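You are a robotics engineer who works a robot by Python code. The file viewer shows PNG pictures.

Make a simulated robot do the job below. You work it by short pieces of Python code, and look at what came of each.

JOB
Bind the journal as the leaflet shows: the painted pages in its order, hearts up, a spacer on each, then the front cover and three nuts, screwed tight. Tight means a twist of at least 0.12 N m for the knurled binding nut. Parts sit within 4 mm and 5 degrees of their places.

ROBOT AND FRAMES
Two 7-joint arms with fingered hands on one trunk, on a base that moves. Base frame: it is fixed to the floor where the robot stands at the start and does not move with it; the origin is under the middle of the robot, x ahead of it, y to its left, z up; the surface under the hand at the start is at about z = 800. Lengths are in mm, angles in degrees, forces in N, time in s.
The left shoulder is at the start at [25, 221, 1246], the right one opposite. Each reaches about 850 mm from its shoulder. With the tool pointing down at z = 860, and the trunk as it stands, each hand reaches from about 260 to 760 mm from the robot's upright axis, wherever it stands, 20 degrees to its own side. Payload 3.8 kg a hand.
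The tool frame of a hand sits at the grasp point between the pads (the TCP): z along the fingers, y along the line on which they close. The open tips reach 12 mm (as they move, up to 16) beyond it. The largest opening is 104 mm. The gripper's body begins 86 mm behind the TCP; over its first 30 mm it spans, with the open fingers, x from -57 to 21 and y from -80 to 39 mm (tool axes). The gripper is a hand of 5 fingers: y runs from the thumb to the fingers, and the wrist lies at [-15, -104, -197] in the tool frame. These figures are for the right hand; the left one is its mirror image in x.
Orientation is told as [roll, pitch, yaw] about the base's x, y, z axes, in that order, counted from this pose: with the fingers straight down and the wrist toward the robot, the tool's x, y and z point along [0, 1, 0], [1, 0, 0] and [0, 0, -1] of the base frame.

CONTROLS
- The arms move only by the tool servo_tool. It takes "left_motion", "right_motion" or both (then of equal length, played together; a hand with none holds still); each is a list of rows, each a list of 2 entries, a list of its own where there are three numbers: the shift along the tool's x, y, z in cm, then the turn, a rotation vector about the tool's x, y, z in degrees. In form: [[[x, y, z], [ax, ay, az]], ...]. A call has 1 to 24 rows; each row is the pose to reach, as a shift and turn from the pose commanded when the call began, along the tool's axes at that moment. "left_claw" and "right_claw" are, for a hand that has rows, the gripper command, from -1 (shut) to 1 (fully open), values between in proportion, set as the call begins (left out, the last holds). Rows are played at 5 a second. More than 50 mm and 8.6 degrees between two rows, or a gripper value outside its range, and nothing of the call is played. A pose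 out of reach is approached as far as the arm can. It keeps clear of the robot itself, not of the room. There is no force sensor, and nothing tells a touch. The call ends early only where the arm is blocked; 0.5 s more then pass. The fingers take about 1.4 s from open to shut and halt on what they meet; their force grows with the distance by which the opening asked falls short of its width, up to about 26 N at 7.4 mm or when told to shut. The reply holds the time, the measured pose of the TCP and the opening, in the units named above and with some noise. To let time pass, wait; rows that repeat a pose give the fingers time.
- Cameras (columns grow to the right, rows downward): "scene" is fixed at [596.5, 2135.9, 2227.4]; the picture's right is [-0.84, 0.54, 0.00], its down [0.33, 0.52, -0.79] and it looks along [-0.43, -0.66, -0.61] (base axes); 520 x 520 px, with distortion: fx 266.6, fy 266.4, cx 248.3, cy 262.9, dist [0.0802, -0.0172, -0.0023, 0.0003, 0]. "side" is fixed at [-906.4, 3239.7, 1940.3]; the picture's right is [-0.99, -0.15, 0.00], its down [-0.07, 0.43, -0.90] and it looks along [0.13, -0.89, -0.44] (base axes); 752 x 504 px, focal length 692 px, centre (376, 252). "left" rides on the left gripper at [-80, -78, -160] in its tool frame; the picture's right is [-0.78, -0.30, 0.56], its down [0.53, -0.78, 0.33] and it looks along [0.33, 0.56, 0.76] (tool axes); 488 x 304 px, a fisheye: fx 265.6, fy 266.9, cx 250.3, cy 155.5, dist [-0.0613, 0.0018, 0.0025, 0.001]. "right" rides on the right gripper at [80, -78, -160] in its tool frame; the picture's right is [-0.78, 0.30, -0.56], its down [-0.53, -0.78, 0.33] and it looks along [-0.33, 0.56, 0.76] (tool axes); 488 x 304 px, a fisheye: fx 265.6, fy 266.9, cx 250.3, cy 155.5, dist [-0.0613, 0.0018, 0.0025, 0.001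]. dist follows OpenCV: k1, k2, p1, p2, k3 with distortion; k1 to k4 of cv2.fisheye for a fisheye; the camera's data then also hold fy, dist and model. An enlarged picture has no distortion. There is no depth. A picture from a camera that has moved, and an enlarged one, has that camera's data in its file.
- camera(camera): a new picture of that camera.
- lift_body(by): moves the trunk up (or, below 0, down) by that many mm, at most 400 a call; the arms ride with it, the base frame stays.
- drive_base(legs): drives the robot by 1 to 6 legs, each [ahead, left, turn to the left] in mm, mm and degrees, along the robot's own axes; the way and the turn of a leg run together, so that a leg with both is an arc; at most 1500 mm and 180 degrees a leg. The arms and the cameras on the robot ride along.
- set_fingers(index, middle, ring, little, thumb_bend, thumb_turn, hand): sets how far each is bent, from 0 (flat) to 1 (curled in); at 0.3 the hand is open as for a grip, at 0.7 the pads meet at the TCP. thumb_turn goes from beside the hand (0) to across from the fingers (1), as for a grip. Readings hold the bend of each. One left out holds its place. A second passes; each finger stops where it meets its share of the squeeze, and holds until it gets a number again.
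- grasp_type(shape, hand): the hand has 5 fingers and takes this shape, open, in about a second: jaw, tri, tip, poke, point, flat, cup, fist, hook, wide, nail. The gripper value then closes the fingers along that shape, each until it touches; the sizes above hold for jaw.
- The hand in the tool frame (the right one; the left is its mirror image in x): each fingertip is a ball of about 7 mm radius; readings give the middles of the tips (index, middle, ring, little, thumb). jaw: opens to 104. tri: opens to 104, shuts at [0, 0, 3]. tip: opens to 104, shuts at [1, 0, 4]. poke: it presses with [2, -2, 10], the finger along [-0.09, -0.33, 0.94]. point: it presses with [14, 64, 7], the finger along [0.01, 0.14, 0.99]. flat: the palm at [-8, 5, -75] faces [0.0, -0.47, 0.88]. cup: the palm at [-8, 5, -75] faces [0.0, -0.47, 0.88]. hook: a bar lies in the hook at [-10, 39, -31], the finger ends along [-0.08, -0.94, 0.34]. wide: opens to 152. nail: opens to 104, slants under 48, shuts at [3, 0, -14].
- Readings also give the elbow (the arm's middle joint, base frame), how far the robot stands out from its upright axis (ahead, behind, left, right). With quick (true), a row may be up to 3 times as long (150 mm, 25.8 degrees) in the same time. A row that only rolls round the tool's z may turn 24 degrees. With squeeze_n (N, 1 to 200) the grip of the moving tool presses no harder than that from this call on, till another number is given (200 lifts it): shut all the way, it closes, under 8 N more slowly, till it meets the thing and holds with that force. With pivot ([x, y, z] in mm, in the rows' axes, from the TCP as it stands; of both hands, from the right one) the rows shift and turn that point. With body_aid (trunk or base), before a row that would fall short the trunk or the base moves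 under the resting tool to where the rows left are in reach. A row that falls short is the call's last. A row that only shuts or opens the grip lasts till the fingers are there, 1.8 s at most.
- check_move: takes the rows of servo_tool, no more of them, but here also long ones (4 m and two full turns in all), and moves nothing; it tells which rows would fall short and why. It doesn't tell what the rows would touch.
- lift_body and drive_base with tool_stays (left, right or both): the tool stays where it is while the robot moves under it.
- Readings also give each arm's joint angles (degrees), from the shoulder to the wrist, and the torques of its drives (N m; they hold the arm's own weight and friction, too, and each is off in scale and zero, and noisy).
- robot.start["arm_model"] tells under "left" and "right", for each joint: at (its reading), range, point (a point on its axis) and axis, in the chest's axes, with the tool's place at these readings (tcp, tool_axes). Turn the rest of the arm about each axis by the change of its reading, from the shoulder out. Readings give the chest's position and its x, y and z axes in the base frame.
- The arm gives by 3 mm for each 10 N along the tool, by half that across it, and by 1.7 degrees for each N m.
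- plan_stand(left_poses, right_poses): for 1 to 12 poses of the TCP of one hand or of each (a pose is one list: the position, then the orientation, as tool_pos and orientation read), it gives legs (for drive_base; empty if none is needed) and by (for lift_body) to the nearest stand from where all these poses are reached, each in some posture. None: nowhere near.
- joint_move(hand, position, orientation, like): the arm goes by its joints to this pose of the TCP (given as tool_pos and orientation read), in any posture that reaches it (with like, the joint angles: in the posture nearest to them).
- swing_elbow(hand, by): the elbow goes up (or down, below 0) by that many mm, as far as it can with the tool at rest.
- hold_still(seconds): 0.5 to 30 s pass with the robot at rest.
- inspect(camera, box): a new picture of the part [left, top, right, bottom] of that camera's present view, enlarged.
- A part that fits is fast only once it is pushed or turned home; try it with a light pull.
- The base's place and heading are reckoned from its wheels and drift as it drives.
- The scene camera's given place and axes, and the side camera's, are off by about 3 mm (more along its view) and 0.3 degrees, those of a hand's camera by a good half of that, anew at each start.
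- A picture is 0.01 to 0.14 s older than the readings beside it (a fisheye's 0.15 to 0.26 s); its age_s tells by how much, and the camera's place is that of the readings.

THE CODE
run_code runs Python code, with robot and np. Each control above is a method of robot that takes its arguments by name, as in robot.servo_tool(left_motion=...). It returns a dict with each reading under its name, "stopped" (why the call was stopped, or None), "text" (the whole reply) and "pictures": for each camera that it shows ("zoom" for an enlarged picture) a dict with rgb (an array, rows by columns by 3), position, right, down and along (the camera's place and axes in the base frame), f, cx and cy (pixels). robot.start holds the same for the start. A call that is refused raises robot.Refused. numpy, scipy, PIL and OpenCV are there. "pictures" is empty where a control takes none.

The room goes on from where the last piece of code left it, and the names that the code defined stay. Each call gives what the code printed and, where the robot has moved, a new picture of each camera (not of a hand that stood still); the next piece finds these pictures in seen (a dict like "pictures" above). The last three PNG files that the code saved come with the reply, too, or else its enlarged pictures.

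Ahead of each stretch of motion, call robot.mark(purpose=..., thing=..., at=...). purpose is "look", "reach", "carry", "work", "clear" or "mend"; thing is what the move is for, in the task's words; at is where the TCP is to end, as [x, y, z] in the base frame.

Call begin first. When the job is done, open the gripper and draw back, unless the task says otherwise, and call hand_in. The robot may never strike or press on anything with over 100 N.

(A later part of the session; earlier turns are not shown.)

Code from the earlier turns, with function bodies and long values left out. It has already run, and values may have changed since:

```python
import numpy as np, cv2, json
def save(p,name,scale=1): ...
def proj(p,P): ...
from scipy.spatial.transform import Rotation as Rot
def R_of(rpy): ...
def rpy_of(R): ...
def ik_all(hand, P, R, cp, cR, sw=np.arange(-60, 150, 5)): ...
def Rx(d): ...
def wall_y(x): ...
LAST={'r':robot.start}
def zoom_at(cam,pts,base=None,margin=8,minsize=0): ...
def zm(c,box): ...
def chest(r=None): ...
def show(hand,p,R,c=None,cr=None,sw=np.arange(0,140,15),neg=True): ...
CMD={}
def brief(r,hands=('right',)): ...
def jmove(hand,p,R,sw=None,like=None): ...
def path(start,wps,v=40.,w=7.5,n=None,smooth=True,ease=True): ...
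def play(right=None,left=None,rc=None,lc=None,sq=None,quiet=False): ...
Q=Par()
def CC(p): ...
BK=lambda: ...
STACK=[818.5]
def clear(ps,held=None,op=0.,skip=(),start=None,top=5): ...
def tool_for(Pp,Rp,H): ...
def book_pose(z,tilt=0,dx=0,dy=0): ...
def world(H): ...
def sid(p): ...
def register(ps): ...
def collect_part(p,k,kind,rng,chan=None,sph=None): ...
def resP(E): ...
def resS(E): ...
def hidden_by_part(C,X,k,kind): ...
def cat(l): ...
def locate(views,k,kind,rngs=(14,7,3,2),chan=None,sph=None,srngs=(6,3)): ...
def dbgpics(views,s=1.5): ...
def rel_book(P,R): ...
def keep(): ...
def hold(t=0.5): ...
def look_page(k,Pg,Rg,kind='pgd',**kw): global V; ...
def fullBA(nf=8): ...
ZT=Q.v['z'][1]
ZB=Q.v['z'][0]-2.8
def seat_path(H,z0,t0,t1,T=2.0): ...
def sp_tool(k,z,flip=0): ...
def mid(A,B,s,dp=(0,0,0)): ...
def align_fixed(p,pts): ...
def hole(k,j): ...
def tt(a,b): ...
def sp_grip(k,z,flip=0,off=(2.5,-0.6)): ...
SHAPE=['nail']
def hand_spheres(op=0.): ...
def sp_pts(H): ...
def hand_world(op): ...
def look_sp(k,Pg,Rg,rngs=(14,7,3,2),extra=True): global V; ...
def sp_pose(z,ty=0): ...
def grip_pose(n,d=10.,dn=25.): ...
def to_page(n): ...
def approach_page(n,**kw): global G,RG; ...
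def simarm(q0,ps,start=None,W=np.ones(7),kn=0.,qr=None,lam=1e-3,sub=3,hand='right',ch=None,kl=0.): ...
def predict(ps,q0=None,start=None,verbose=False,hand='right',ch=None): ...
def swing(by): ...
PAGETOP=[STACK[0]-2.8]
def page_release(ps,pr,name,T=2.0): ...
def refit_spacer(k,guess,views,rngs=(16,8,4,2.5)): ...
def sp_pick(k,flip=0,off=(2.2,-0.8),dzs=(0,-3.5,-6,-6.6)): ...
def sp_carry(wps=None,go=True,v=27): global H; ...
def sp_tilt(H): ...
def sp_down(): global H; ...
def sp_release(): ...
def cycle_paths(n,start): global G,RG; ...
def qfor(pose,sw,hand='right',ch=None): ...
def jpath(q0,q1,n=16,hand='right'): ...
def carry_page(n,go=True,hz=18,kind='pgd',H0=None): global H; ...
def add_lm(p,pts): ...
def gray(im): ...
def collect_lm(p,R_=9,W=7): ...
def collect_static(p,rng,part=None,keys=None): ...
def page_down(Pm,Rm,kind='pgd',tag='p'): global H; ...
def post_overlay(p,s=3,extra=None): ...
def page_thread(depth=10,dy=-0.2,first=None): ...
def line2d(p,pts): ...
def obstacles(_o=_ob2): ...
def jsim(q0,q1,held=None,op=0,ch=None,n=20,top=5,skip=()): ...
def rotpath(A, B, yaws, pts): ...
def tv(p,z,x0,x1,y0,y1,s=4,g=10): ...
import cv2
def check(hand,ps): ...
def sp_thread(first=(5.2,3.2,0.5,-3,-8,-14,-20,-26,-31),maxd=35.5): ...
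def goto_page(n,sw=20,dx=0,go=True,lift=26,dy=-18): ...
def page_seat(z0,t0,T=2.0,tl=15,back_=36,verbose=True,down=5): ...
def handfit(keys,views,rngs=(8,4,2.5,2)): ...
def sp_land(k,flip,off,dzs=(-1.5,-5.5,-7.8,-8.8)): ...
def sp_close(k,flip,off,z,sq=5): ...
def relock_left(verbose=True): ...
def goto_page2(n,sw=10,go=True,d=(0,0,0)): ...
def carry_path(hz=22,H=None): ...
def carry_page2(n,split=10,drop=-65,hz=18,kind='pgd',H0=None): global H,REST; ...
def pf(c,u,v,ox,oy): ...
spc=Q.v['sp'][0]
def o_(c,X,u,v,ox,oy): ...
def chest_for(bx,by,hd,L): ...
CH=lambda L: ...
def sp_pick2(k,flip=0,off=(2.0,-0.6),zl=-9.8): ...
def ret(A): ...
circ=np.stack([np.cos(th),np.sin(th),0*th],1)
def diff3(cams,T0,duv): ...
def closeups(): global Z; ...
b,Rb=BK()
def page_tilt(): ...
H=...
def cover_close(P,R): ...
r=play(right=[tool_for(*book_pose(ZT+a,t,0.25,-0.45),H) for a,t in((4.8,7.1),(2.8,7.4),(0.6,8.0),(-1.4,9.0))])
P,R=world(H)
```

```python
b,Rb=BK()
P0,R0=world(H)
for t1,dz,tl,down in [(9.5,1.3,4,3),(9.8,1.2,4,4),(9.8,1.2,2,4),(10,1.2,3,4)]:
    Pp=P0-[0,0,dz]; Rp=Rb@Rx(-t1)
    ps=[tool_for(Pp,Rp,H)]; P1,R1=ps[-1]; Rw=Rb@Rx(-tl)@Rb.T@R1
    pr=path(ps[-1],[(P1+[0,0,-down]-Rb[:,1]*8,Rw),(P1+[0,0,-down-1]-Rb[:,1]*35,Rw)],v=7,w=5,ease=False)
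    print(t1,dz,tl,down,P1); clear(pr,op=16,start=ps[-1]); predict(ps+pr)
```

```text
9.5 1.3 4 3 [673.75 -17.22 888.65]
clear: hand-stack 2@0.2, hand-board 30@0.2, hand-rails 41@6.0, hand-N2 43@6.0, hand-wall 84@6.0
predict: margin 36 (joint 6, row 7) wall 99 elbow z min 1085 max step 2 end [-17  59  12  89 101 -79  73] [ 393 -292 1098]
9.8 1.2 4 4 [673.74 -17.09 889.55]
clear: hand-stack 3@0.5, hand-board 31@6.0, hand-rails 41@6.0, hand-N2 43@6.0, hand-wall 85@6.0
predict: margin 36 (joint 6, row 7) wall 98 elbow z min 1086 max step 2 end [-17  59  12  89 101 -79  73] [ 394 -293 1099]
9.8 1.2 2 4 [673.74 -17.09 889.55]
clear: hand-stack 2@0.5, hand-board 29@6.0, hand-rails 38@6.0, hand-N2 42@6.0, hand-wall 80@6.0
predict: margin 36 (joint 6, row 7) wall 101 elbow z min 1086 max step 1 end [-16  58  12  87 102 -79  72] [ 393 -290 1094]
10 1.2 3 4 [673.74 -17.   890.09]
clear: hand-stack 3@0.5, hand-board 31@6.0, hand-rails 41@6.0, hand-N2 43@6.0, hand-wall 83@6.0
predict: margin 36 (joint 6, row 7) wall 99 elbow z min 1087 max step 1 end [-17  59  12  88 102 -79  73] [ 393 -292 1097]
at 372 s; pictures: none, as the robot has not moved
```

```python
t1,dz,tl,down=10,1.3,4,2
Pp=P0-[0,0,dz]; Rp=Rb@Rx(-t1)
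ps=[tool_for(Pp,Rp,H)]; P1,R1=ps[-1]; Rw=Rb@Rx(-tl)@Rb.T@R1
pr=path(ps[-1],[(P1+[0,0,-down]-Rb[:,1]*8,Rw),(P1+[0,0,-down-3]-Rb[:,1]*35,Rw)],v=7,w=5,ease=False)
clear(pr,op=16,start=ps[-1]); predict(ps+pr)
robot.mark(purpose='carry',thing='front cover',at=[*map(float,P1)])
page_release(ps,pr,'front cover',T=3.0)
```

```text
clear: hand-stack 4@0.2, hand-board 32@6.0, hand-rails 42@6.0, hand-N2 44@6.0, hand-wall 85@6.0
predict: margin 36 (joint 6, row 7) wall 98 elbow z min 1087 max step 2 end [-17  59  12  89 101 -79  74] [ 394 -293 1099]
t=373.7 stopped=None
 right: pos [676.6, -51.8, 884.3] rpy [32.8, 73.0, -35.0] open 18.2 q [-17.0, 59.1, 12.7, 89.1, 100.9, -79.0, 74.0] el [393.7, -291.6, 1099.2] wall 100
   err [ 0.63  0.13 -0.69] rot [139.66  38.3  -95.5 ] tq [6.15, 11.58, 5.46, 4.09, 0.87, -0.13, -0.1]
 chest [174.9, 129.0, 1246.8]
at 374 s; pictures: scene, right, side, a.png
```

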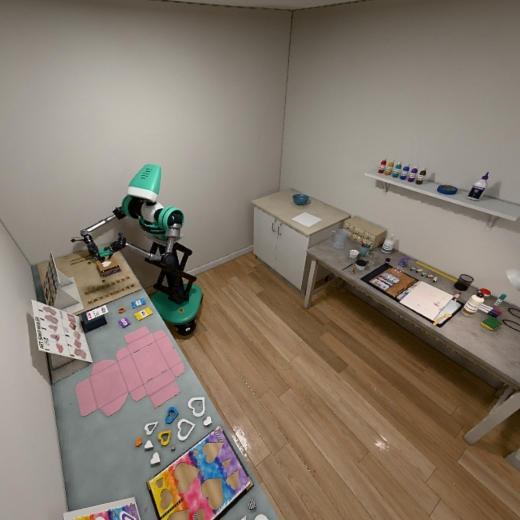

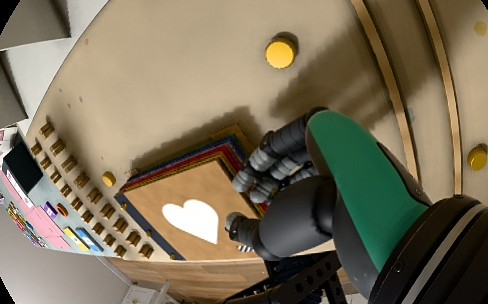

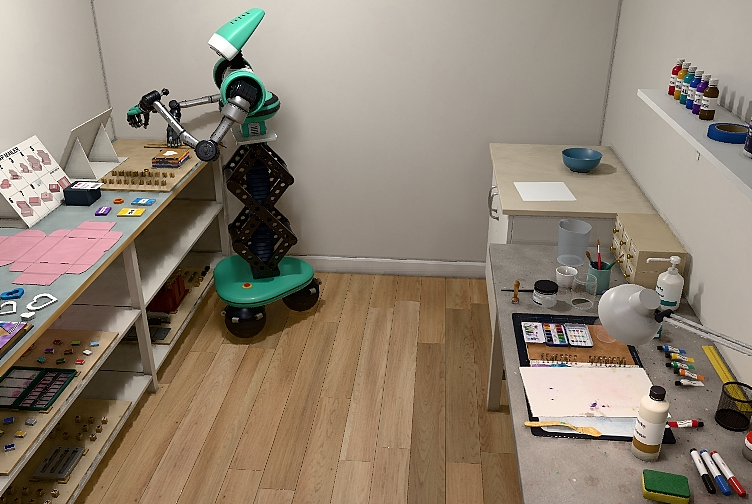

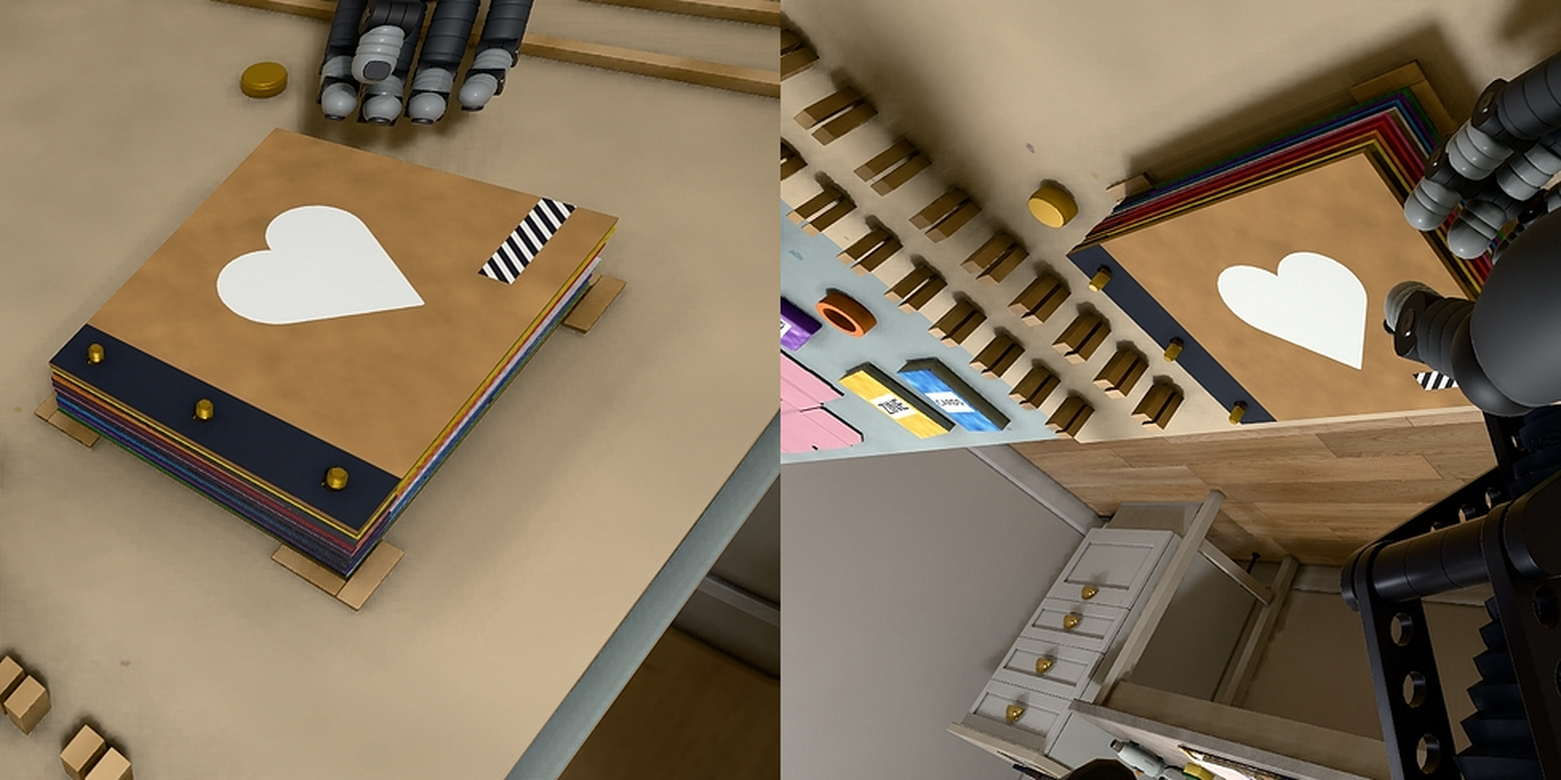

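```python
R0=np.array([[0,1,0],[1,0,0],[0,0,-1.]]).T
brief(LAST['r'])
```

```text
t=373.7 stopped=None
 right: pos [676.6, -51.8, 884.3] rpy [32.8, 73.0, -35.0] open 18.2 q [-17.0, 59.1, 12.7, 89.1, 100.9, -79.0, 74.0] el [393.7, -291.6, 1099.2] wall 100
   err [ 0.63  0.13 -0.69] rot [-0.09  0.08 -0.16] tq [6.15, 11.58, 5.46, 4.09, 0.87, -0.13, -0.1]
 chest [174.9, 129.0, 1246.8]
at 374 s; pictures: none, as the robot has not moved
```

```python
b,Rb=BK(); POST=[np.array([*(b+Rb[:,0]*j*spc)[:2],ZT]) for j in(-1,0,1)]
print(POST,STACK,PAGETOP)
for yaw in [200,180,160,140,120,90,60,30,0,-30,-60,-80,-100]:
    print('yaw',yaw); show('right',POST[1]+[0,0,5],R_of([0,0,yaw]),sw=[15,45,75])
```

```text
[array([578.17, 131.38, 866.83]), array([627.89, 134.56, 866.83]), array([677.62, 137.75, 866.83])] [np.float64(860.9588419716965)] [np.float64(860.9588419716965)]
yaw 200
   15 [  31    8  -15   81   33 -140 -150] m -25 el [ 467  -14 1003] wall 372
   45 [  41   26  -40   81   68 -126 -134] m -11 el [ 520  -76 1046] wall 308
   75 [  61   37  -73   81   93 -108 -131] m 7 el [ 567 -102 1121] wall 279
yaw 180
   15 [  30   10  -11   83   44 -135 -129] m -20 el [ 465  -30 1000] wall 357
   45 [  38   29  -36   83   75 -119 -117] m -4 el [ 515  -97 1044] wall 288
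   75 [  59   42  -70   83   99 -100 -116] m 15 el [ 561 -127 1121] wall 255
yaw 160
   15 [  26   12   -7   87   51 -127 -111] m -12 el [455 -49 992] wall 339
   45 [  33   33  -31   87   79 -110 -101] m 5 el [ 503 -122 1039] wall 263
   75 [  54   48  -65   87  102  -90 -101] m 25 el [ 549 -157 1119] wall 225
yaw 140
   15 [  20   14   -3   94   55 -119  -94] m -4 el [436 -68 982] wall 321
   45 [  26   36  -25   94   79 -100  -86] m 15 el [ 483 -149 1032] wall 237
   75 [ 48  53 -60  94 101 -79 -86] m 36 el [ 532 -189 1117] wall 194
yaw 120
   15 [  14   14    1  102   54 -109  -78] m 6 el [410 -85 972] wall 306
   45 [ 18  38 -18 102  77 -89 -69] m 26 el [ 458 -174 1024] wall 213
   75 [ 39  58 -52 102  97 -67 -68] m 42 el [ 511 -219 1115] wall 166
yaw 90
   15 [  3  13   4 114  47 -94 -55] m 21 el [ 362 -104  961] wall 289
   45 [  5  40 -11 114  64 -75 -41] m 30 el [ 416 -203 1017] wall 187
   75 [ 23  63 -41 114  79 -52 -33] m 30 el [ 479 -252 1114] wall 135
yaw 60
   15 [ -6  13   2 124  31 -81 -26] m 20 el [ 320 -119  959] wall 276
   45 [ -3  40 -11 124  42 -66  -5] m 20 el [ 388 -219 1016] wall 173
   75 [ 16  66 -39 124  47 -49  16] m 20 el [ 464 -265 1116] wall 123
yaw 30
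   15 [ -9  15  -7 129   7 -78  11] m 15 el [ 306 -131  961] wall 266
   45 [ -1  42 -21 129  16 -73  36] m 15 el [ 394 -219 1019] wall 172
   75 [ 28  65 -56 129  22 -64  62] m 15 el [ 483 -250 1118] wall 136
yaw 0
   15 [ -4  16 -19 127 -15 -90  46] m 17 el [ 328 -122  960] wall 272
   45 [ 11  41 -37 127   2 -92  71] m 17 el [ 430 -192 1018] wall 197
   75 [ 46  57 -76 127  18 -88  96] m 17 el [ 522 -206 1117] wall 178
yaw -30
   15 [   5   14  -27  119  -25 -109   74] m 6 el [363 -88 959] wall 305
   45 [  23   35  -48  119    2 -114   99] m 1 el [ 465 -145 1016] wall 242
   75 [  56   47  -83  119   28 -107  125] m 8 el [ 549 -152 1115] wall 230
yaw -60
   15 [  15    9  -29  108  -26 -126   98] m -11 el [395 -46 966] wall 345
   45 [  32   29  -51  108   11 -129  127] m -14 el [ 488 -100 1020] wall 286
   75 [  60   39  -83  108   44 -118  151] m -3 el [ 562 -109 1114] wall 273
yaw -80
   15 [  20    7  -28  100  -21 -135  116] m -20 el [415 -24 974] wall 366
   45 [  36   25  -51  100   22 -134  147] m -19 el [ 499  -77 1026] wall 308
   75 [  62   35  -82  100   56 -121  168] m -6 el [ 566  -90 1115] wall 291
yaw -100
   15 [  25    5  -26   92  -11 -141  137] m -26 el [433  -9 985] wall 380
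   45 [  39   23  -49   92   34 -137  168] m -22 el [ 508  -63 1033] wall 321
   75 [  63   33  -80   92   67 -121 -176] m -6 el [ 568  -80 1117] wall 301
at 374 s; pictures: none, as the robot has not moved
```

```python
z1=zm('right',[256,28,306,78]); z2=zm('left',[384,124,402,142]); z3=zm('left',[355,160,430,215])
pl=robot.camera(camera='left')['pictures']['left']
save(np.hstack([cv2.resize(z['rgb'],(500,500)) for z in (z1,z2)]),'a.png',1.0); save(z3,'b.png',1.3); save(pl,'c.png',2)
print(z1['rgb'].shape,z2['rgb'].shape)
```

```text
(488, 488, 3) (488, 488, 3)
at 374 s; pictures: a.png, b.png, c.png
```

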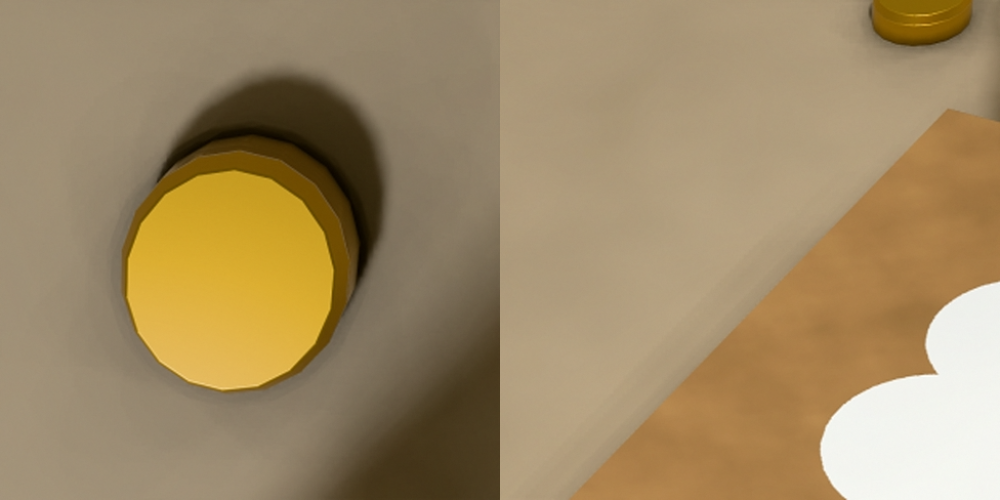

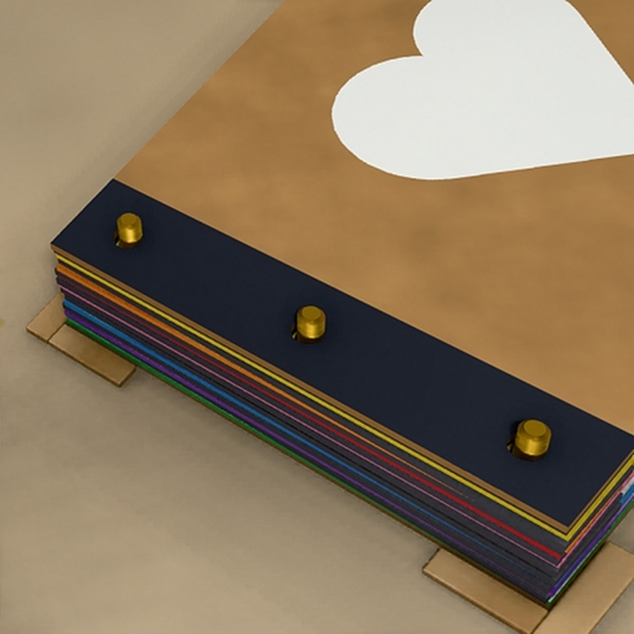

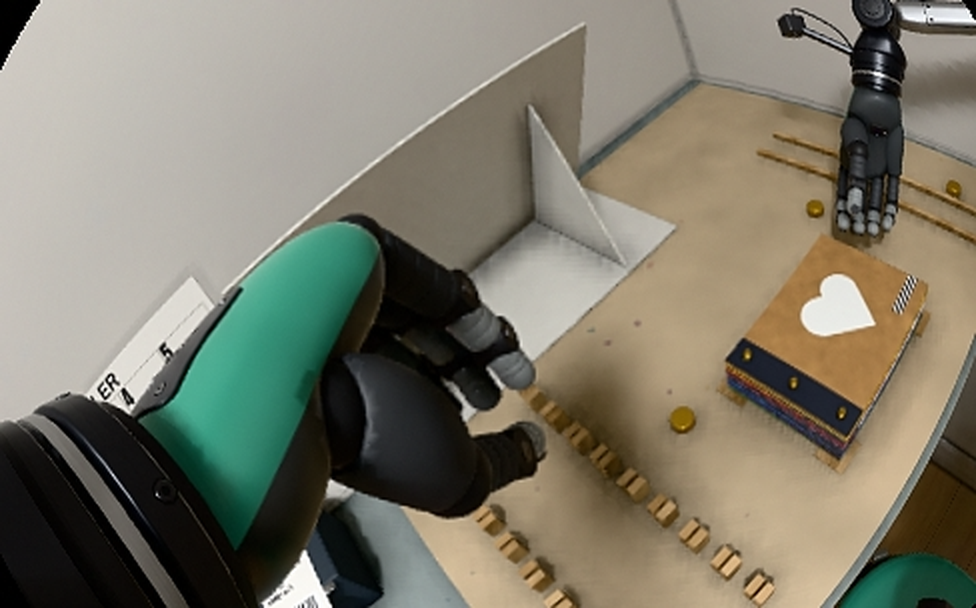

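```python
NUT={1:np.array([701,205.]),2:np.array([756,-98.]),3:np.array([612,-252.])}
pr_=robot.camera(camera='right')['pictures']['right']; pl=robot.camera(camera='left')['pictures']['left']
NZ={}
for k in NUT:
    X=np.array([[*NUT[k],ZB+5]])
    NZ[k]=[zoom_at('left',X,pl,13 if k!=1 else 13),zoom_at('right',X,pr_,{1:14,2:26,3:18}[k])]
register([NZ[k][0] for k in NUT]); register([NZ[k][1] for k in NUT])
def nut_over(z,c,r=11,h=10,ch=2,rt=9.5,Rn=np.eye(3)):
    C=CC(z); im=np.clip(z['rgb'].astype(float)*1.3,0,255).astype(np.uint8)
    for rr,zz,col in((r,0,(255,0,0)),(r,h-ch,(0,255,255)),(rt,h,(0,255,0))):
        for u,v in proj(C,np.array(c)+(rr*circ+[0,0,zz])@Rn.T): cv2.circle(im,(int(round(u)),int(round(v))),1,col,-1)
    return cv2.resize(im,(480,480))
save(np.vstack([np.hstack([nut_over(NZ[k][i],[*NUT[k],ZB]) for k in NUT]) for i in(0,1)]),'a.png',1.0)
print(len(circ),[[z['rgb'].shape for z in NZ[k]] for k in NUT])
```

```text
39 [[(488, 488, 3), (488, 488, 3)], [(488, 488, 3), (488, 488, 3)], [(488, 488, 3), (488, 488, 3)]]
at 374 s; pictures: a.png
```

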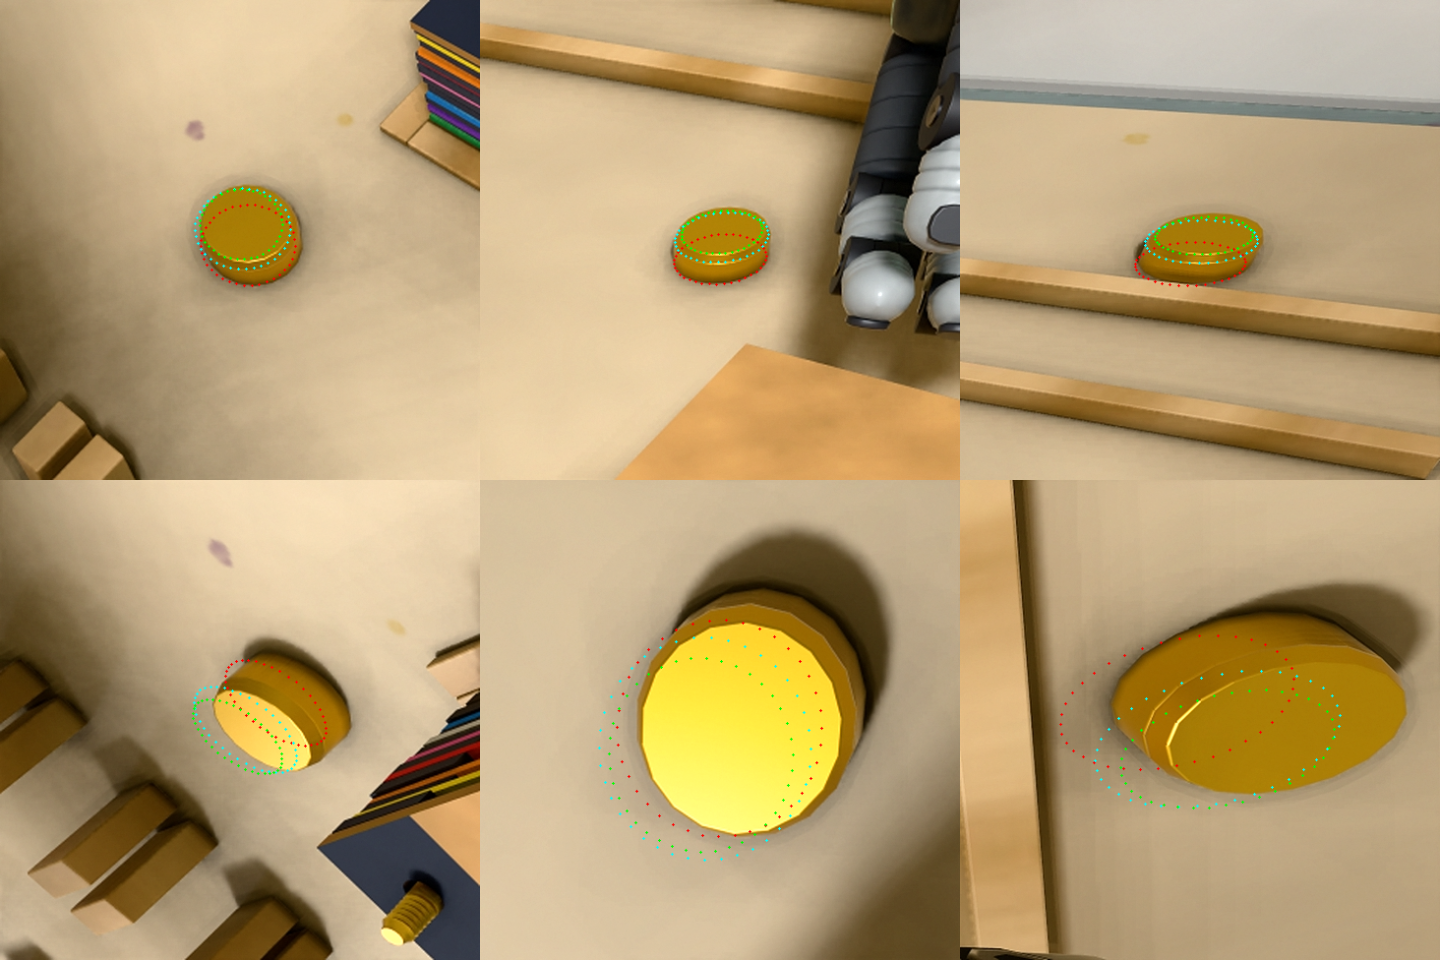

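```python
print({k:v for k,v in Q.v.items() if not isinstance(k,tuple)})
c0,cr0=chest()
def rng(P,ch,sw):
    ok=[]
    for yaw in range(250,-200,-10):
        s=[x for x in ik_all('right',P,R_of([0,0,yaw]),*ch,sw=[sw]) if x[1][5]<0 and x[1][1]<100]
        ok.append((yaw,s[0][1],s[0][2],s[0][3]) if s else (yaw,None,-99,None))
    return ok
for up in (0,70,130):
    for sw in (45,60,75,90):
        out=[]
        for j in range(3):
            o=rng(POST[j]+[0,0,6],(c0+[0,0,up],cr0),sw); i0=[i for i,x in enumerate(o) if x[0]==60][0]
            a=i0; 
            while a>0 and o[a-1][2]>5 and abs(o[a-1][1][6]-o[a][1][6])<60: a-=1
            e=i0
            while e<len(o)-1 and o[e+1][2]>5 and abs(o[e+1][1][6]-o[e][1][6])<60: e+=1
            out.append((o[a][0],o[e][0],round(min(x[3][1]-wall_y(x[3][0]) for x in o[a:e+1]))))
        print(up,sw,out)
```

```text
{'heleft': array([ 0.78, -0.02,  0.14, -0.15, -0.14,  0.06]), 'heright': array([-0.1 , -0.37, -0.41,  0.13, -0.04, -0.02]), 'base0': array([ 1.87, -1.15,  0.14]), 'base1': array([ 1.37, -0.88, -0.03]), 'S1': array([788.5 , 209.9 ,   4.05]), 'S2': array([757.38, 112.09,  90.08]), 'S3': array([784.39,  71.9 ,  96.22]), 'S4': array([887.  , -28.5 ,   7.15]), 'S5': array([861.8, -78.7,   4. ]), 'S6': array([ 755.23, -275.29,   -6.55]), 'S7': array([ 974.9 , -212.9 ,   93.85]), 'S8': array([1041.9, -204. ,   91.6]), 'P': array([627.89, 134.56,   3.66]), 'z': array([817.46, 866.83]), 'sp': array([49.83]), 'spd': array([129.7 ,  26.12,   2.77,   3.56]), 'pr': array([2.88]), 'pgd': array([129.2 , 179.5 ,  13.03,   1.65,   3.67]), 'cvd': array([129.5, 179.2,  12.9,   3. ,   3.6]), 'green0': array([-2.96,  0.52, -0.87, -1.12,  1.84,  0.22]), 'green1': array([-0.09, -0.03, -0.02,  0.01,  0.02, -0.02]), 'green2': array([ 0.19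, -0.11, -1.34, -0.01,  0.23, -0.04]), 'green3': array([ 1.01,  0.43,  0.84,  0.67, -1.21, -0.13]), 'green4': array([ 0.57, -0.26,  1.29,  0.16,  0.1 , -0.21]), 'sC': array([ -0.11,   2.61,   4.64, -11.18,  -4.57,  -0.26]), 'W': array([0., 0., 0.]), 'S5w': array([864.2 , -78.98,   3.97]), 'pC': array([-0.3 ,  2.1 ,  1.44,  0.31, -1.11, -0.72]), 'S8h': array([1041.8, -202.5,   91.7]), 'sA': array([-0.09, -0.18,  0.59, -0.03,  0.21,  0.06]), 'sB': array([-0.04,  1.29,  1.96, -2.25, -0.44,  0.03]), 'top': array([-0.4 ,  0.01, -0.15, -0.09, -0.17,  0.25]), 'pA': array([-0.9 , -0.89, -5.93, -3.41,  3.86,  0.94]), 'pB': array([ 1.3 ,  0.84, -0.06, -0.04,  0.09, -0.1 ])}
0 45 [(160, -10, 152), (160, -20, 170), (150, -30, 188)]
0 60 [(180, -10, 124), (180, -20, 139), (170, -30, 156)]
0 75 [(210, -20, 109), (200, -30, 122), (190, -40, 139)]
0 90 [(250, -50, 111), (240, -60, 122), (230, -70, 137)]
70 45 [(170, -30, 156), (170, -40, 175), (170, -40, 194)]
70 60 [(200, -30, 133), (190, -40, 149), (190, -50, 166)]
70 75 [(230, -40, 122), (220, -60, 136), (220, -70, 152)]
70 90 [(250, -50, 125), (240, -70, 137), (230, -80, 153)]
130 45 [(190, -50, 167), (190, -60, 186), (200, -70, 206)]
130 60 [(220, -50, 146), (220, -70, 163), (210, -100, 182)]
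130 75 [(240, -70, 138), (230, -80, 152), (210, -90, 170)]
130 90 [(250, -50, 143), (230, -70, 155), (210, -90, 171)]
at 374 s; pictures: none, as the robot has not moved
```

```python
def stroke_sim(P,y0,y1,sw,ch,rep=2):
    q=qfor((P,R_of([0,0,y0])),sw,ch=ch); print('start',q.round().astype(int),end=' ')
    n=int(np.ceil(abs(y1-y0)/12)); A=[(P,R_of([0,0,y])) for y in np.linspace(y0,y1,n+1)]
    ps=(A[1:]+A[-2::-1])*rep
    return predict(ps,q,A[0],ch=ch)
for up in (0,130):
    ch=(c0+[0,0,up],cr0)
    for j in range(3):
        for y0,y1,sw in ((180,-20,80),(200,-40,80),(210,-60,70),(210,-60,85)):
            print(up,j,y0,y1,sw,end=' '); stroke_sim(POST[j]+[0,0,6],y0,y1,sw,ch,1)
for up in (0,130):
  ch=(c0+[0,0,up],cr0)
  for k,yaws in ((1,(150,180,200)),(2,(60,90,120,150)),(3,(0,15,180))):
    for yaw in yaws:
        print('up',up,'N',k,'yaw',yaw); show('right',np.array([*NUT[k],ZB+11]),R_of([0,0,yaw]),*ch,sw=[20,45,70])
```

```text
oint 6, row 20) wall 110 elbow z min 1029 max step 24 end [  65   43  -82   93   99 -101 -123] [ 569 -125 1137]
0 0 210 -60 70 start [  55   38  -69   93   88 -112 -130] predict: margin -18 (joint 6, row 23) wall 108 elbow z min 974 max step 22 end [  56   39  -70   93   89 -112 -130] [ 556 -113 1104]
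0 0 210 -60 85 start [  70   41  -88   93   99 -102 -130] predict: margin -17 (joint 6, row 23) wall 112 elbow z min 1028 max step 24 end [  71   41  -90   93  100 -101 -130] [ 578 -111 1154]
0 1 180 -20 80 start [  63   43  -76   83  103  -97 -117] predict: margin 10 (joint 6, row 17) wall 122 elbow z min 1070 max step 23 end [  64   43  -78   83  104  -96 -117] [ 569 -128 1139]
0 1 200 -40 80 start [  66   38  -79   81   97 -105 -131] predict: margin -3 (joint 6, row 20) wall 122 elbow z min 1045 max step 24 end [  67   38  -81   81   98 -105 -131] [ 575 -102 1139]
0 1 210 -60 70 start [  58   35  -69   81   86 -115 -138] predict: margin -14 (joint 6, row 23) wall 121 elbow z min 985 max step 21 end [  59   35  -69   81   87 -114 -138] [ 563  -92 1110]
0 1 210 -60 85 start [  71   37  -87   81   98 -105 -138] predict: margin -12 (joint 6, row 23) wall 123 elbow z min 1046 max step 25 end [  72   37  -88   81   99 -105 -138] [ 582  -91 1154]
0 2 180 -20 80 start [  67   37  -77   68  102 -101 -125] predict: margin 15 (joint 6, row 34) wall 136 elbow z min 1084 max step 24 end [  68   37  -78   68  103 -100 -125] [ 577  -95 1143]
0 2 200 -40 80 start [  68   32  -79   66   95 -108 -140] predict: margin 2 (joint 6, row 20) wall 136 elbow z min 1058 max step 23 end [  69   33  -80   66   96 -108 -140] [ 580  -71 1143]
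0 2 210 -60 70 start [  62   29  -69   66   82 -116 -148] predict: margin -9 (joint 6, row 23) wall 139 elbow z min 997 max step 20 end [  63   29  -69   66   83 -116 -148] [ 570  -61 1119]
0 2 210 -60 85 start [  72   31  -86   66   95 -108 -148] predict: margin -7 (joint 6, row 23) wall 136 elbow z min 1061 max step 24 end [  73   31  -87   66   96 -108 -148] [ 585  -62 1155]
130 0 180 -20 80 start [  51   38  -79   76   94  -85 -122] predict: margin 27 (joint 6, row 17) wall 138 elbow z min 1099 max step 27 end [  53   38  -83   76   96  -83 -122] [ 545 -114 1217]
130 0 200 -40 80 start [  53   33  -83   74   89  -92 -135] predict: margin 16 (joint 6, row 20) wall 138 elbow z min 1086 max step 27 end [  55   33  -86   74   91  -91 -135] [ 550  -88 1217]
130 0 210 -60 70 start [  47   30  -74   74   77 -101 -142] predict: margin 10 (joint 2, row 23) wall 141 elbow z min 1086 max step 20 end [  48   30  -75   74   78 -100 -142] [ 533  -81 1192]
130 0 210 -60 85 start [  58   31  -91   74   90  -93 -141] predict: margin 5 (joint 6, row 23) wall 138 elbow z min 1085 max step 28 end [  60   31  -94   74   92  -91 -141] [ 559  -73 1229]
130 1 180 -20 80 start [  54   32  -78   62   95  -89 -130] predict: margin 28 (joint 6, row 34) wall 152 elbow z min 1107 max step 28 end [  56   32  -82   62   97  -87 -130] [ 552  -82 1219]
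130 1 200 -40 80 start [  56   27  -82   59   88  -96 -144] predict: margin 17 (joint 6, row 20) wall 152 elbow z min 1092 max step 27 end [  57   28  -84   59   90  -94 -144] [ 554  -57 1219]
130 1 210 -60 70 start [  51   25  -72   60   75 -103 -151] predict: margin 13 (joint 6, row 46) wall 158 elbow z min 1081 max step 21 end [  52   25  -74   60   77 -102 -151] [ 540  -51 1199]
130 1 210 -60 85 start [  60   26  -89   60   89  -96 -150] predict: margin 7 (joint 6, row 23) wall 152 elbow z min 1094 max step 29 end [  61   26  -91   60   91  -94 -150] [ 560  -46 1229]
130 2 180 -20 80 start [  58   22  -78   40   95  -93 -141] predict: margin 23 (joint 6, row 34) wall 169 elbow z min 1121 max step 28 end [  59   23  -81   40   98  -92 -141] [ 556  -31 1223]
130 2 200 -40 80 start [  60   18  -81   37   87  -98 -156] predict: margin 16 (joint 7, row 40) wall 169 elbow z min 1103 max step 27 end [  61   18  -83   37   89  -97 -156] [ 552   -5 1224]
130 2 210 -60 70 start [  56   16  -71   38   73 -103 -163] predict: margin 9 (joint 7, row 46) wall 180 elbow z min 1084 max step 20 end [  57   16  -73   38   74 -102 -163] [ 543    0 1212]
130 2 210 -60 85 start [  62   17  -87   38   87  -98 -162] predict: margin 10 (joint 7, row 46) wall 169 elbow z min 1108 max step 28 end [  63   17  -90   38   90  -97 -162] [ 554    2 1229]
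up 0 N 1 yaw 150
   20 [  45   10  -17   51   52 -107 -113] m 8 el [ 516   -1 1048] wall 384
   45 [  50   20  -41   51   76  -98 -108] m 17 el [ 541  -33 1071] wall 350
   70 [  60   27  -67   51   99  -87 -108] m 28 el [ 564  -49 1107] wall 332
up 0 N 1 yaw 180
   20 [  56    3  -21   32   40 -114 -143] m 1 el [ 533   48 1090] wall 431
   45 [  60    9  -46   32   66 -108 -139] m 7 el [ 547   32 1103] wall 414
   70 [  66   13  -71   32   90 -102 -137] m 13 el [ 560   24 1122] wall 406
up 0 N 1 yaw 200
   20 [  61   -2  -23   23   30 -115 -163] m 0 el [ 532   76 1112] wall 459
   45 [  64    2  -48   23   56 -112 -159] m 3 el [ 541   67 1119] wall 450
   70 [  68    5  -73   23   81 -107 -157] m 8 el [ 548   63 1130] wall 446
up 0 N 2 yaw 60
   20 [  5  23  32  88  52 -86 -64] m 29 el [ 393 -154  983] wall 237
   45 [ -4  39  20  88  69 -71 -55] m 44 el [ 389 -227 1023] wall 164
   70 [-10  57   7  88  86 -55 -51] m 56 el [ 405 -280 1086] wall 111
up 0 N 2 yaw 90
   20 [  16   29   27   72   56 -100  -91] m 15 el [ 446 -155 1008] wall 233
   45 [ 10  43  11  72  77 -87 -85] m 28 el [ 443 -215 1041] wall 174
   70 [ 10  59  -9  72  98 -74 -85] m 41 el [ 454 -257 1093] wall 131
up 0 N 2 yaw 120
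   20 [  29   32   17   56   51 -112 -118] m 3 el [ 495 -142 1039] wall 243
   45 [  27   44   -3   56   75 -102 -113] m 13 el [ 495 -187 1064] wall 198
   70 [  33   56  -29   56   97  -91 -112] m 24 el [ 504 -218 1104] wall 167
up 0 N 2 yaw 150
   20 [  40   31    8   44   38 -120 -147] m -5 el [ 528 -118 1065] wall 265
   45 [  41   40  -15   44   64 -113 -141] m 2 el [ 531 -151 1084] wall 233
   70 [  48   49  -43   44   88 -105 -139] m 10 el [ 539 -173 1113] wall 210
up 0 N 3 yaw 0
   20 [-17  -3  61 119  35 -73 -30] m 20 el [230 -99 965] wall 301
   45 [-36  10  51 119  42 -60 -13] m 25 el [ 188 -188 1011] wall 215
   70 [-53  25  45 119  46 -46   6] m 13 el [ 184 -268 1084] wall 136
up 0 N 3 yaw 15
   20 [-15   0  63 114  44 -80 -46] m 23 el [ 246 -113  963] wall 287
   45 [-34  12  53 114  55 -64 -33] m 30 el [ 201 -195 1010] wall 207
   70 [-52  26  47 114  63 -47 -20] m 14 el [ 192 -271 1082] wall 132
up 0 N 3 yaw 180
   20 [   6   25   37   84    8 -137  164] m -22 el [ 397 -164  989] wall 227
   45 [  -5   40   24   84   41 -130 -177] m -15 el [ 387 -233 1027] wall 159
   70 [ -13   57   13   84   67 -117 -166] m -2 el [ 397 -284 1087] wall 107
up 130 N 1 yaw 150
up 130 N 1 yaw 180
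up 130 N 1 yaw 200
up 130 N 2 yaw 60
   20 [  9  21  28  63  53 -69 -80] m 44 el [ 405 -138 1112] wall 253
   45 [  4  34   9  63  72 -58 -73] m 57 el [ 408 -191 1137] wall 199
   70 [  5  48 -12  63  92 -46 -71] m 61 el [ 427 -231 1175] wall 158
up 130 N 2 yaw 90
   20 [  24   28   21   40   54  -82 -109] m 33 el [ 474 -136 1150] wall 250
   45 [  23   37   -1   40   77  -75 -106] m 38 el [ 476 -167 1164] wall 219
   70 [  25   46  -27   40  100  -67 -106] m 38 el [ 486 -190 1188] wall 196
up 130 N 2 yaw 120
up 130 N 2 yaw 150
up 130 N 3 yaw 0
   20 [-15  -4  57  96  37 -53 -42] m 19 el [ 239  -89 1091] wall 311
   45 [-30   9  42  96  42 -42 -23] m 32 el [ 209 -169 1122] wall 233
   70 [-41  24  29  96  41 -30  -1] m 25 el [ 215 -245 1171] wall 156
up 130 N 3 yaw 15
   20 [-13  -1  60  92  45 -62 -60] m 22 el [ 256 -102 1090] wall 297
   45 [-28  11  45  92  56 -49 -47] m 34 el [ 223 -176 1121] wall 225
   70 [-40  26  32  92  65 -34 -34] m 26 el [ 224 -248 1170] wall 153
up 130 N 3 yaw 180
   20 [  10   24   32   58    6 -114  164] m 1 el [ 414 -149 1119] wall 241
   45 [   5   35   14   58   33 -110  176] m -4 el [ 412 -197 1142] wall 193
   70 [   4   48   -7   58   58 -102 -176] m -4 el [ 426 -235 1178] wall 154
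at 374 s; pictures: none, as the robot has not moved
```

```python
qn=np.array(LAST['r']['right_joint angles']); 
for yaw,sw in ((105,72),(105,78)):
    tgt=(np.array([*NUT[2],ZB+75]),R_of([0,0,yaw])); q1=qfor(tgt,sw); print(q1.round())
    jsim(qn,q1,op=18)
    for up in (25,50):
        pa=path(CMD['right'],[(CMD['right'][0]+[5,-5,up],CMD['right'][1])],v=30); o=predict(pa); jsim(o['q'],q1,op=18)
    # onward: pick, carry to the middle post at yaw 180
    ps=path(tgt,[(np.array([*NUT[2],ZB+11]),tgt[1]),(np.array([*NUT[2],ZB+75]),tgt[1]),(POST[1]+[0,0,30],R_of([0,0,180])),(POST[1]+[0,0,6],R_of([0,0,180]))])
    ps+=[(POST[1]+[0,0,6],R_of([0,0,y])) for y in np.arange(170,-21,-10)]
    predict(ps,q1,tgt)
```

```text
[ 21.  64. -16.  72. 103. -86. -92.]
  jsim wall 98 tcp [(677, -52, 885), (673, -51, 889), (676, -60, 888), (691, -74, 884), (719, -89, 884), (756, -98, 890)]
clear: hand-stack 13@2.0, hand-N2 28@7.8, hand-board 29@2.8, hand-rails 42@0.8, hand-wall 86@0.2
predict: margin 34 (joint 6, row 1) wall 93 elbow z min 1108 max step 3 end [-18  61  16  90 103 -81  75] [ 396 -298 1108]
  jsim wall 93 tcp [(682, -57, 910), (676, -56, 909), (678, -64, 903), (693, -77, 895), (720, -90, 889), (756, -98, 890)]
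clear: hand-stack 33@7.0, hand-N2 40@12.5, hand-board 50@4.5, hand-rails 61@2.5, hand-wall 80@0.2
predict: margin 32 (joint 6, row 2) wall 89 elbow z min 1108 max step 4 end [-20  62  20  93 104 -83  78] [ 395 -302 1116]
  jsim wall 89 tcp [(682, -57, 935), (676, -56, 929), (678, -65, 918), (692, -77, 904), (719, -90, 893), (756, -98, 890)]
clear: hand-stack 44@12.0, hand-N2 48@15.2, hand-board 59@14.8, hand-rails 75@20.0, hand-wall 80@0.2
predict: margin 1 (joint 6, row 15) wall 128 elbow z min 960 max step 13 end [   2   16  -26  123  -22 -103   66] [ 355 -104  960]
[ 24.  68. -24.  72. 108. -82. -93.]
  jsim wall 98 tcp [(677, -52, 885), (672, -47, 889), (675, -54, 888), (691, -69, 884), (719, -85, 884), (756, -98, 890)]
clear: hand-stack 11@2.8, hand-N2 28@7.8, hand-board 29@2.8, hand-rails 42@0.5, hand-wall 86@0.2
predict: margin 34 (joint 6, row 1) wall 93 elbow z min 1108 max step 3 end [-18  61  16  90 103 -81  75] [ 396 -298 1108]
  jsim wall 93 tcp [(682, -57, 910), (676, -52, 909), (678, -58, 903), (692, -71, 895), (719, -86, 889), (756, -98, 890)]
clear: hand-stack 30@7.0, hand-N2 40@12.5, hand-board 49@4.5, hand-rails 62@2.2, hand-wall 80@0.2
predict: margin 32 (joint 6, row 2) wall 89 elbow z min 1108 max step 4 end [-20  62  20  93 104 -83  78] [ 395 -302 1116]
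  jsim wall 89 tcp [(682, -57, 935), (676, -52, 929), (677, -58, 918), (691, -71, 904), (719, -86, 893), (756, -98, 890)]
clear: hand-stack 39@11.0, hand-N2 49@15.2, hand-board 59@14.8, hand-rails 75@20.0, hand-wall 80@0.2
predict: margin 3 (joint 6, row 15) wall 122 elbow z min 971 max step 15 end [   6   22  -30  123  -16 -105   73] [ 384 -124  971]
at 374 s; pictures: none, as the robot has not moved
```

```python
tgt=(np.array([*NUT[2],ZB+92]),R_of([0,0,105])); q1=qfor(tgt,76); print(q1.round()); jsim(qn,q1,op=18)
robot.mark(purpose='reach',thing='binding nut',at=[756.,-98.,float(ZB+11)])
r=jmove('right',*tgt,like=q1)
r=robot.grasp_type(shape='tri',hand='right'); LAST['r']=r; SHAPE[0]='tri'
print(r['right_fingertips'],r['right_bend'],r['right_opening']); brief(r)
save(zm('left',[340,20,488,170]),'a.png',1.8)
```

```text
[ 22.  68. -20.  74. 107. -84. -91.]
  jsim wall 98 tcp [(677, -52, 885), (673, -48, 893), (676, -56, 895), (692, -70, 895), (720, -86, 897), (756, -98, 907)]
clear: hand-stack 13@1.8, hand-board 31@1.5, hand-N2 34@7.2, hand-rails 42@0.2, hand-wall 86@0.2
t=377.3 stopped=None
 right: pos [755.9, -97.5, 907.0] rpy [0.0, 0.1, 105.0] open 18.2 q [21.8, 67.1, -18.3, 73.8, 105.7, -85.4, -90.7] el [477.1, -266.5, 1138.9] wall 120
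   err [-0.1   0.5   0.34] rot [-0.1  -0.03 -0.  ] tq [9.29, 11.37, 5.53, 3.38, 0.92, -0.08, 0.01]
 chest [174.7, 129.0, 1247.1]
[[7.4, 55.3, 4.5], [-9.2, 57.8, 3.8], [-25.8, -6.9, -53.0], [-36.7, -9.4, -57.8], [-0.4, -58.4, 1.9]] [0.32, 0.31, 0.94, 0.94, 0.33, 0.98] 98.3
t=378.2 stopped=None
 right: pos [755.8, -97.3, 906.8] rpy [0.0, 0.1, 104.9] open 98.3 q [21.8, 67.1, -18.3, 73.8, 105.7, -85.4, -90.6] el [478.6, -261.7, 1139.2] wall 125
   err [-0.2   0.7   0.14] rot [-0.1  -0.03 -0.1 ] tq [9.7, 12.56, 5.79, 3.6, 0.88, -0.09, -0.04]
 chest [174.9, 129.1, 1247.0]
at 378 s; pictures: scene, right, side, a.png
```

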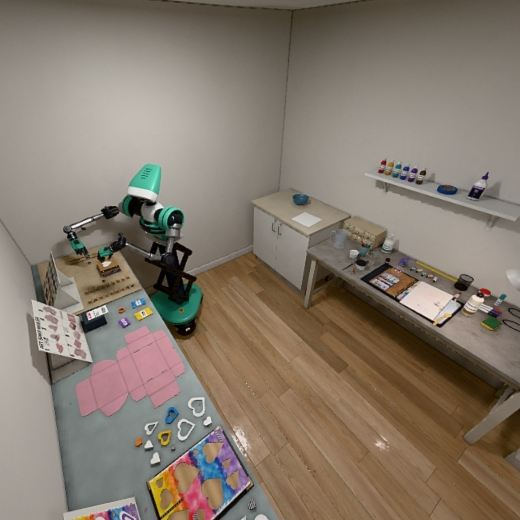

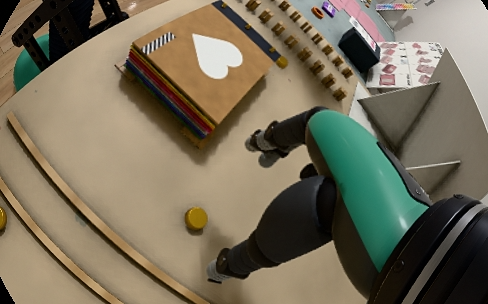

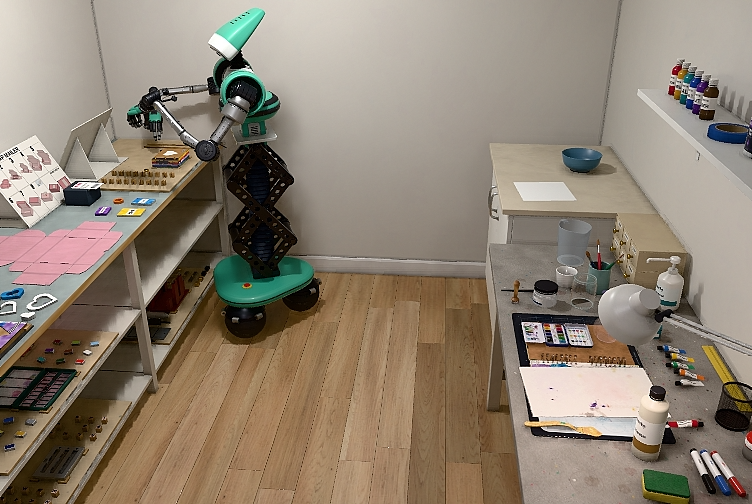

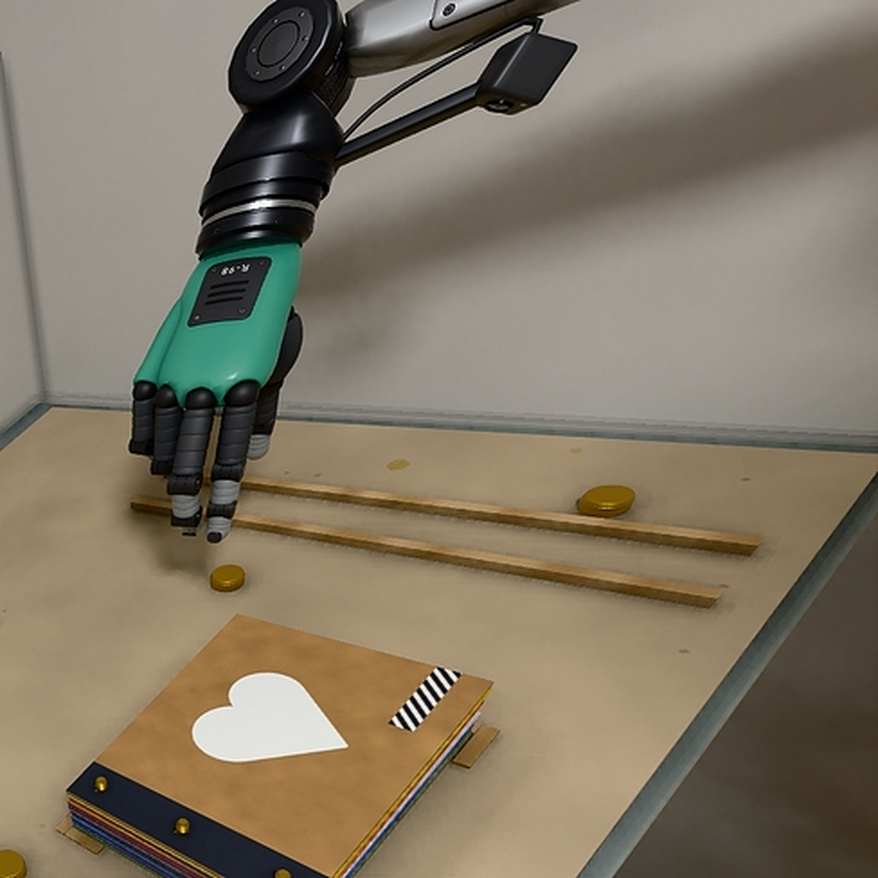

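```python
from scipy.spatial import ConvexHull
from scipy.optimize import least_squares
ND=np.array([11.2,10.0,10.0,7.8])   # r, r top, height, straight height
_c48=np.stack([np.cos(np.linspace(0,2*np.pi,49)[:-1]),np.sin(np.linspace(0,2*np.pi,49)[:-1]),np.zeros(48)],1)
def nut_pts(c,Rn=np.eye(3),d=None):
    d=ND if d is None else d
    return np.vstack([d[0]*_c48,d[0]*_c48+[0,0,d[3]],d[1]*_c48+[0,0,d[2]]])@Rn.T+c
def hull_dist(uv,pts):
    e=ConvexHull(uv).equations; return (pts@e[:,:2].T+e[:,2]).max(1)
def nut_contour(z,c,Rn=np.eye(3),th=0.72,band=0.35):
    im=cv2.GaussianBlur(z['rgb'].astype(np.float32),(0,0),1.2); s=1-im[...,2]/(im[...,:2].max(2)+4)
    m=((s>th)&(im[...,0]>35)).astype(np.uint8); m=cv2.morphologyEx(m,cv2.MORPH_OPEN,np.ones((3,3),np.uint8))
    uv=np.asarray(proj(CC(z),nut_pts(c,Rn))); cen=uv.mean(0); rad=np.linalg.norm(uv-cen,axis=1).max()
    cs,_=cv2.findContours(m,cv2.RETR_EXTERNAL,cv2.CHAIN_APPROX_NONE)
    cs=[k[:,0].astype(float) for k in cs if cv2.contourArea(k)>0.02*rad*rad and np.linalg.norm(k[:,0].mean(0)-cen)<rad*1.1]
    p=np.vstack(cs)+0.0; Hh,W=m.shape
    p=p[(p[:,0]>1)&(p[:,1]>1)&(p[:,0]<W-2)&(p[:,1]<Hh-2)]
    p=p[np.abs(hull_dist(uv,p))<band*rad]
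    return p[::2]
def nut_draw(z,c,Rn=np.eye(3),cont=None,size=480,gain=1.3,extra=()):
    C=CC(z); im=np.clip(z['rgb'].astype(float)*gain,0,255).astype(np.uint8); k=size/im.shape[0]; im=cv2.resize(im,None,fx=k,fy=k,interpolation=cv2.INTER_CUBIC)
    if cont is not None:
        for u,v in (cont+.5)*k: im[int(v),int(u)]=(255,0,255)
    uv=np.asarray(proj(C,nut_pts(c,Rn)))*k
    for i,(u,v) in enumerate(uv):
        if i%2==0: cv2.circle(im,(int(round(u-.5)),int(round(v-.5))),1,[(255,0,0),(0,255,255),(0,255,0)][i//48],-1)
    for X,col in extra:
        for u,v in np.asarray(proj(C,X))*k: cv2.circle(im,(int(round(u-.5)),int(round(v-.5))),1,col,-1)
    return im
hold()
X=np.array([[*NUT[2],ZB+5]]); zr=zoom_at('right',X,None,22); zl=zoom_at('left',X,None,9); register([zr]); register([zl])
views=[NZ[2][1],zr,zl,NZ[1][1],NZ[1][0],NZ[3][1]]; c00=[[*NUT[k],ZB] for k in(2,2,2,1,1,3)]
def fit1(z,c,Rn=np.eye(3),n=3,**kw):
    c=np.array(c,float); C=CC(z)
    for band in (0.6,0.25,0.12)[-n:]:
        p=nut_contour(z,c,Rn,band=band,**kw)
        o=least_squares(lambda x:hull_dist(np.asarray(proj(C,nut_pts(c+[*x,0],Rn))),p+.5),[0,0],loss='cauchy',f_scale=2,diff_step=None,x_scale=1.); c=c+[*o.x,0]
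    return c,p,o.fun
F=[fit1(z,c) for z,c in zip(views,c00)]
for c,p,e in F: print(c,len(p),np.median(e).round(2),np.median(np.abs(e)).round(2))
def res(x):
    return np.concatenate([hull_dist(np.asarray(proj(CC(z),nut_pts(f[0]+[*x[4+2*i:6+2*i],0],d=x[:4]))),f[1]+.5) for i,(z,f) in enumerate(zip(views,F))])
o=least_squares(res,np.r_[ND,np.zeros(12)],loss='cauchy',f_scale=1.5); print(o.x,np.median(np.abs(o.fun)))
ND=o.x[:4].copy()
ims=[nut_draw(z,f[0]+[*o.x[4+2*i:6+2*i],0],cont=f[1]) for i,(z,f) in enumerate(zip(views,F))]
save(np.vstack([np.hstack(ims[:3]),np.hstack(ims[3:])]),'a.png',1.0)
```

```text
[ 757.25 -103.5   814.66] 553 -0.24 4.2
[753.34 -98.03 814.66] 320 0.49 0.9
[756.   -98.76 814.66] 130 -0.66 0.66
[701.39 195.72 814.66] 119 -0.56 1.08
[700.21 203.85 814.66] 144 -0.48 0.49
[ 614.02 -257.3   814.66] 472 0.16 1.3
[11.17 10.08  9.87  7.88  0.02 -0.01 -0.03 -0.    0.   -0.01  0.01 -0.09
 -0.02  0.01 -0.06  0.01] 1.1751237152669205
at 379 s; pictures: scene, right, side, a.png
```

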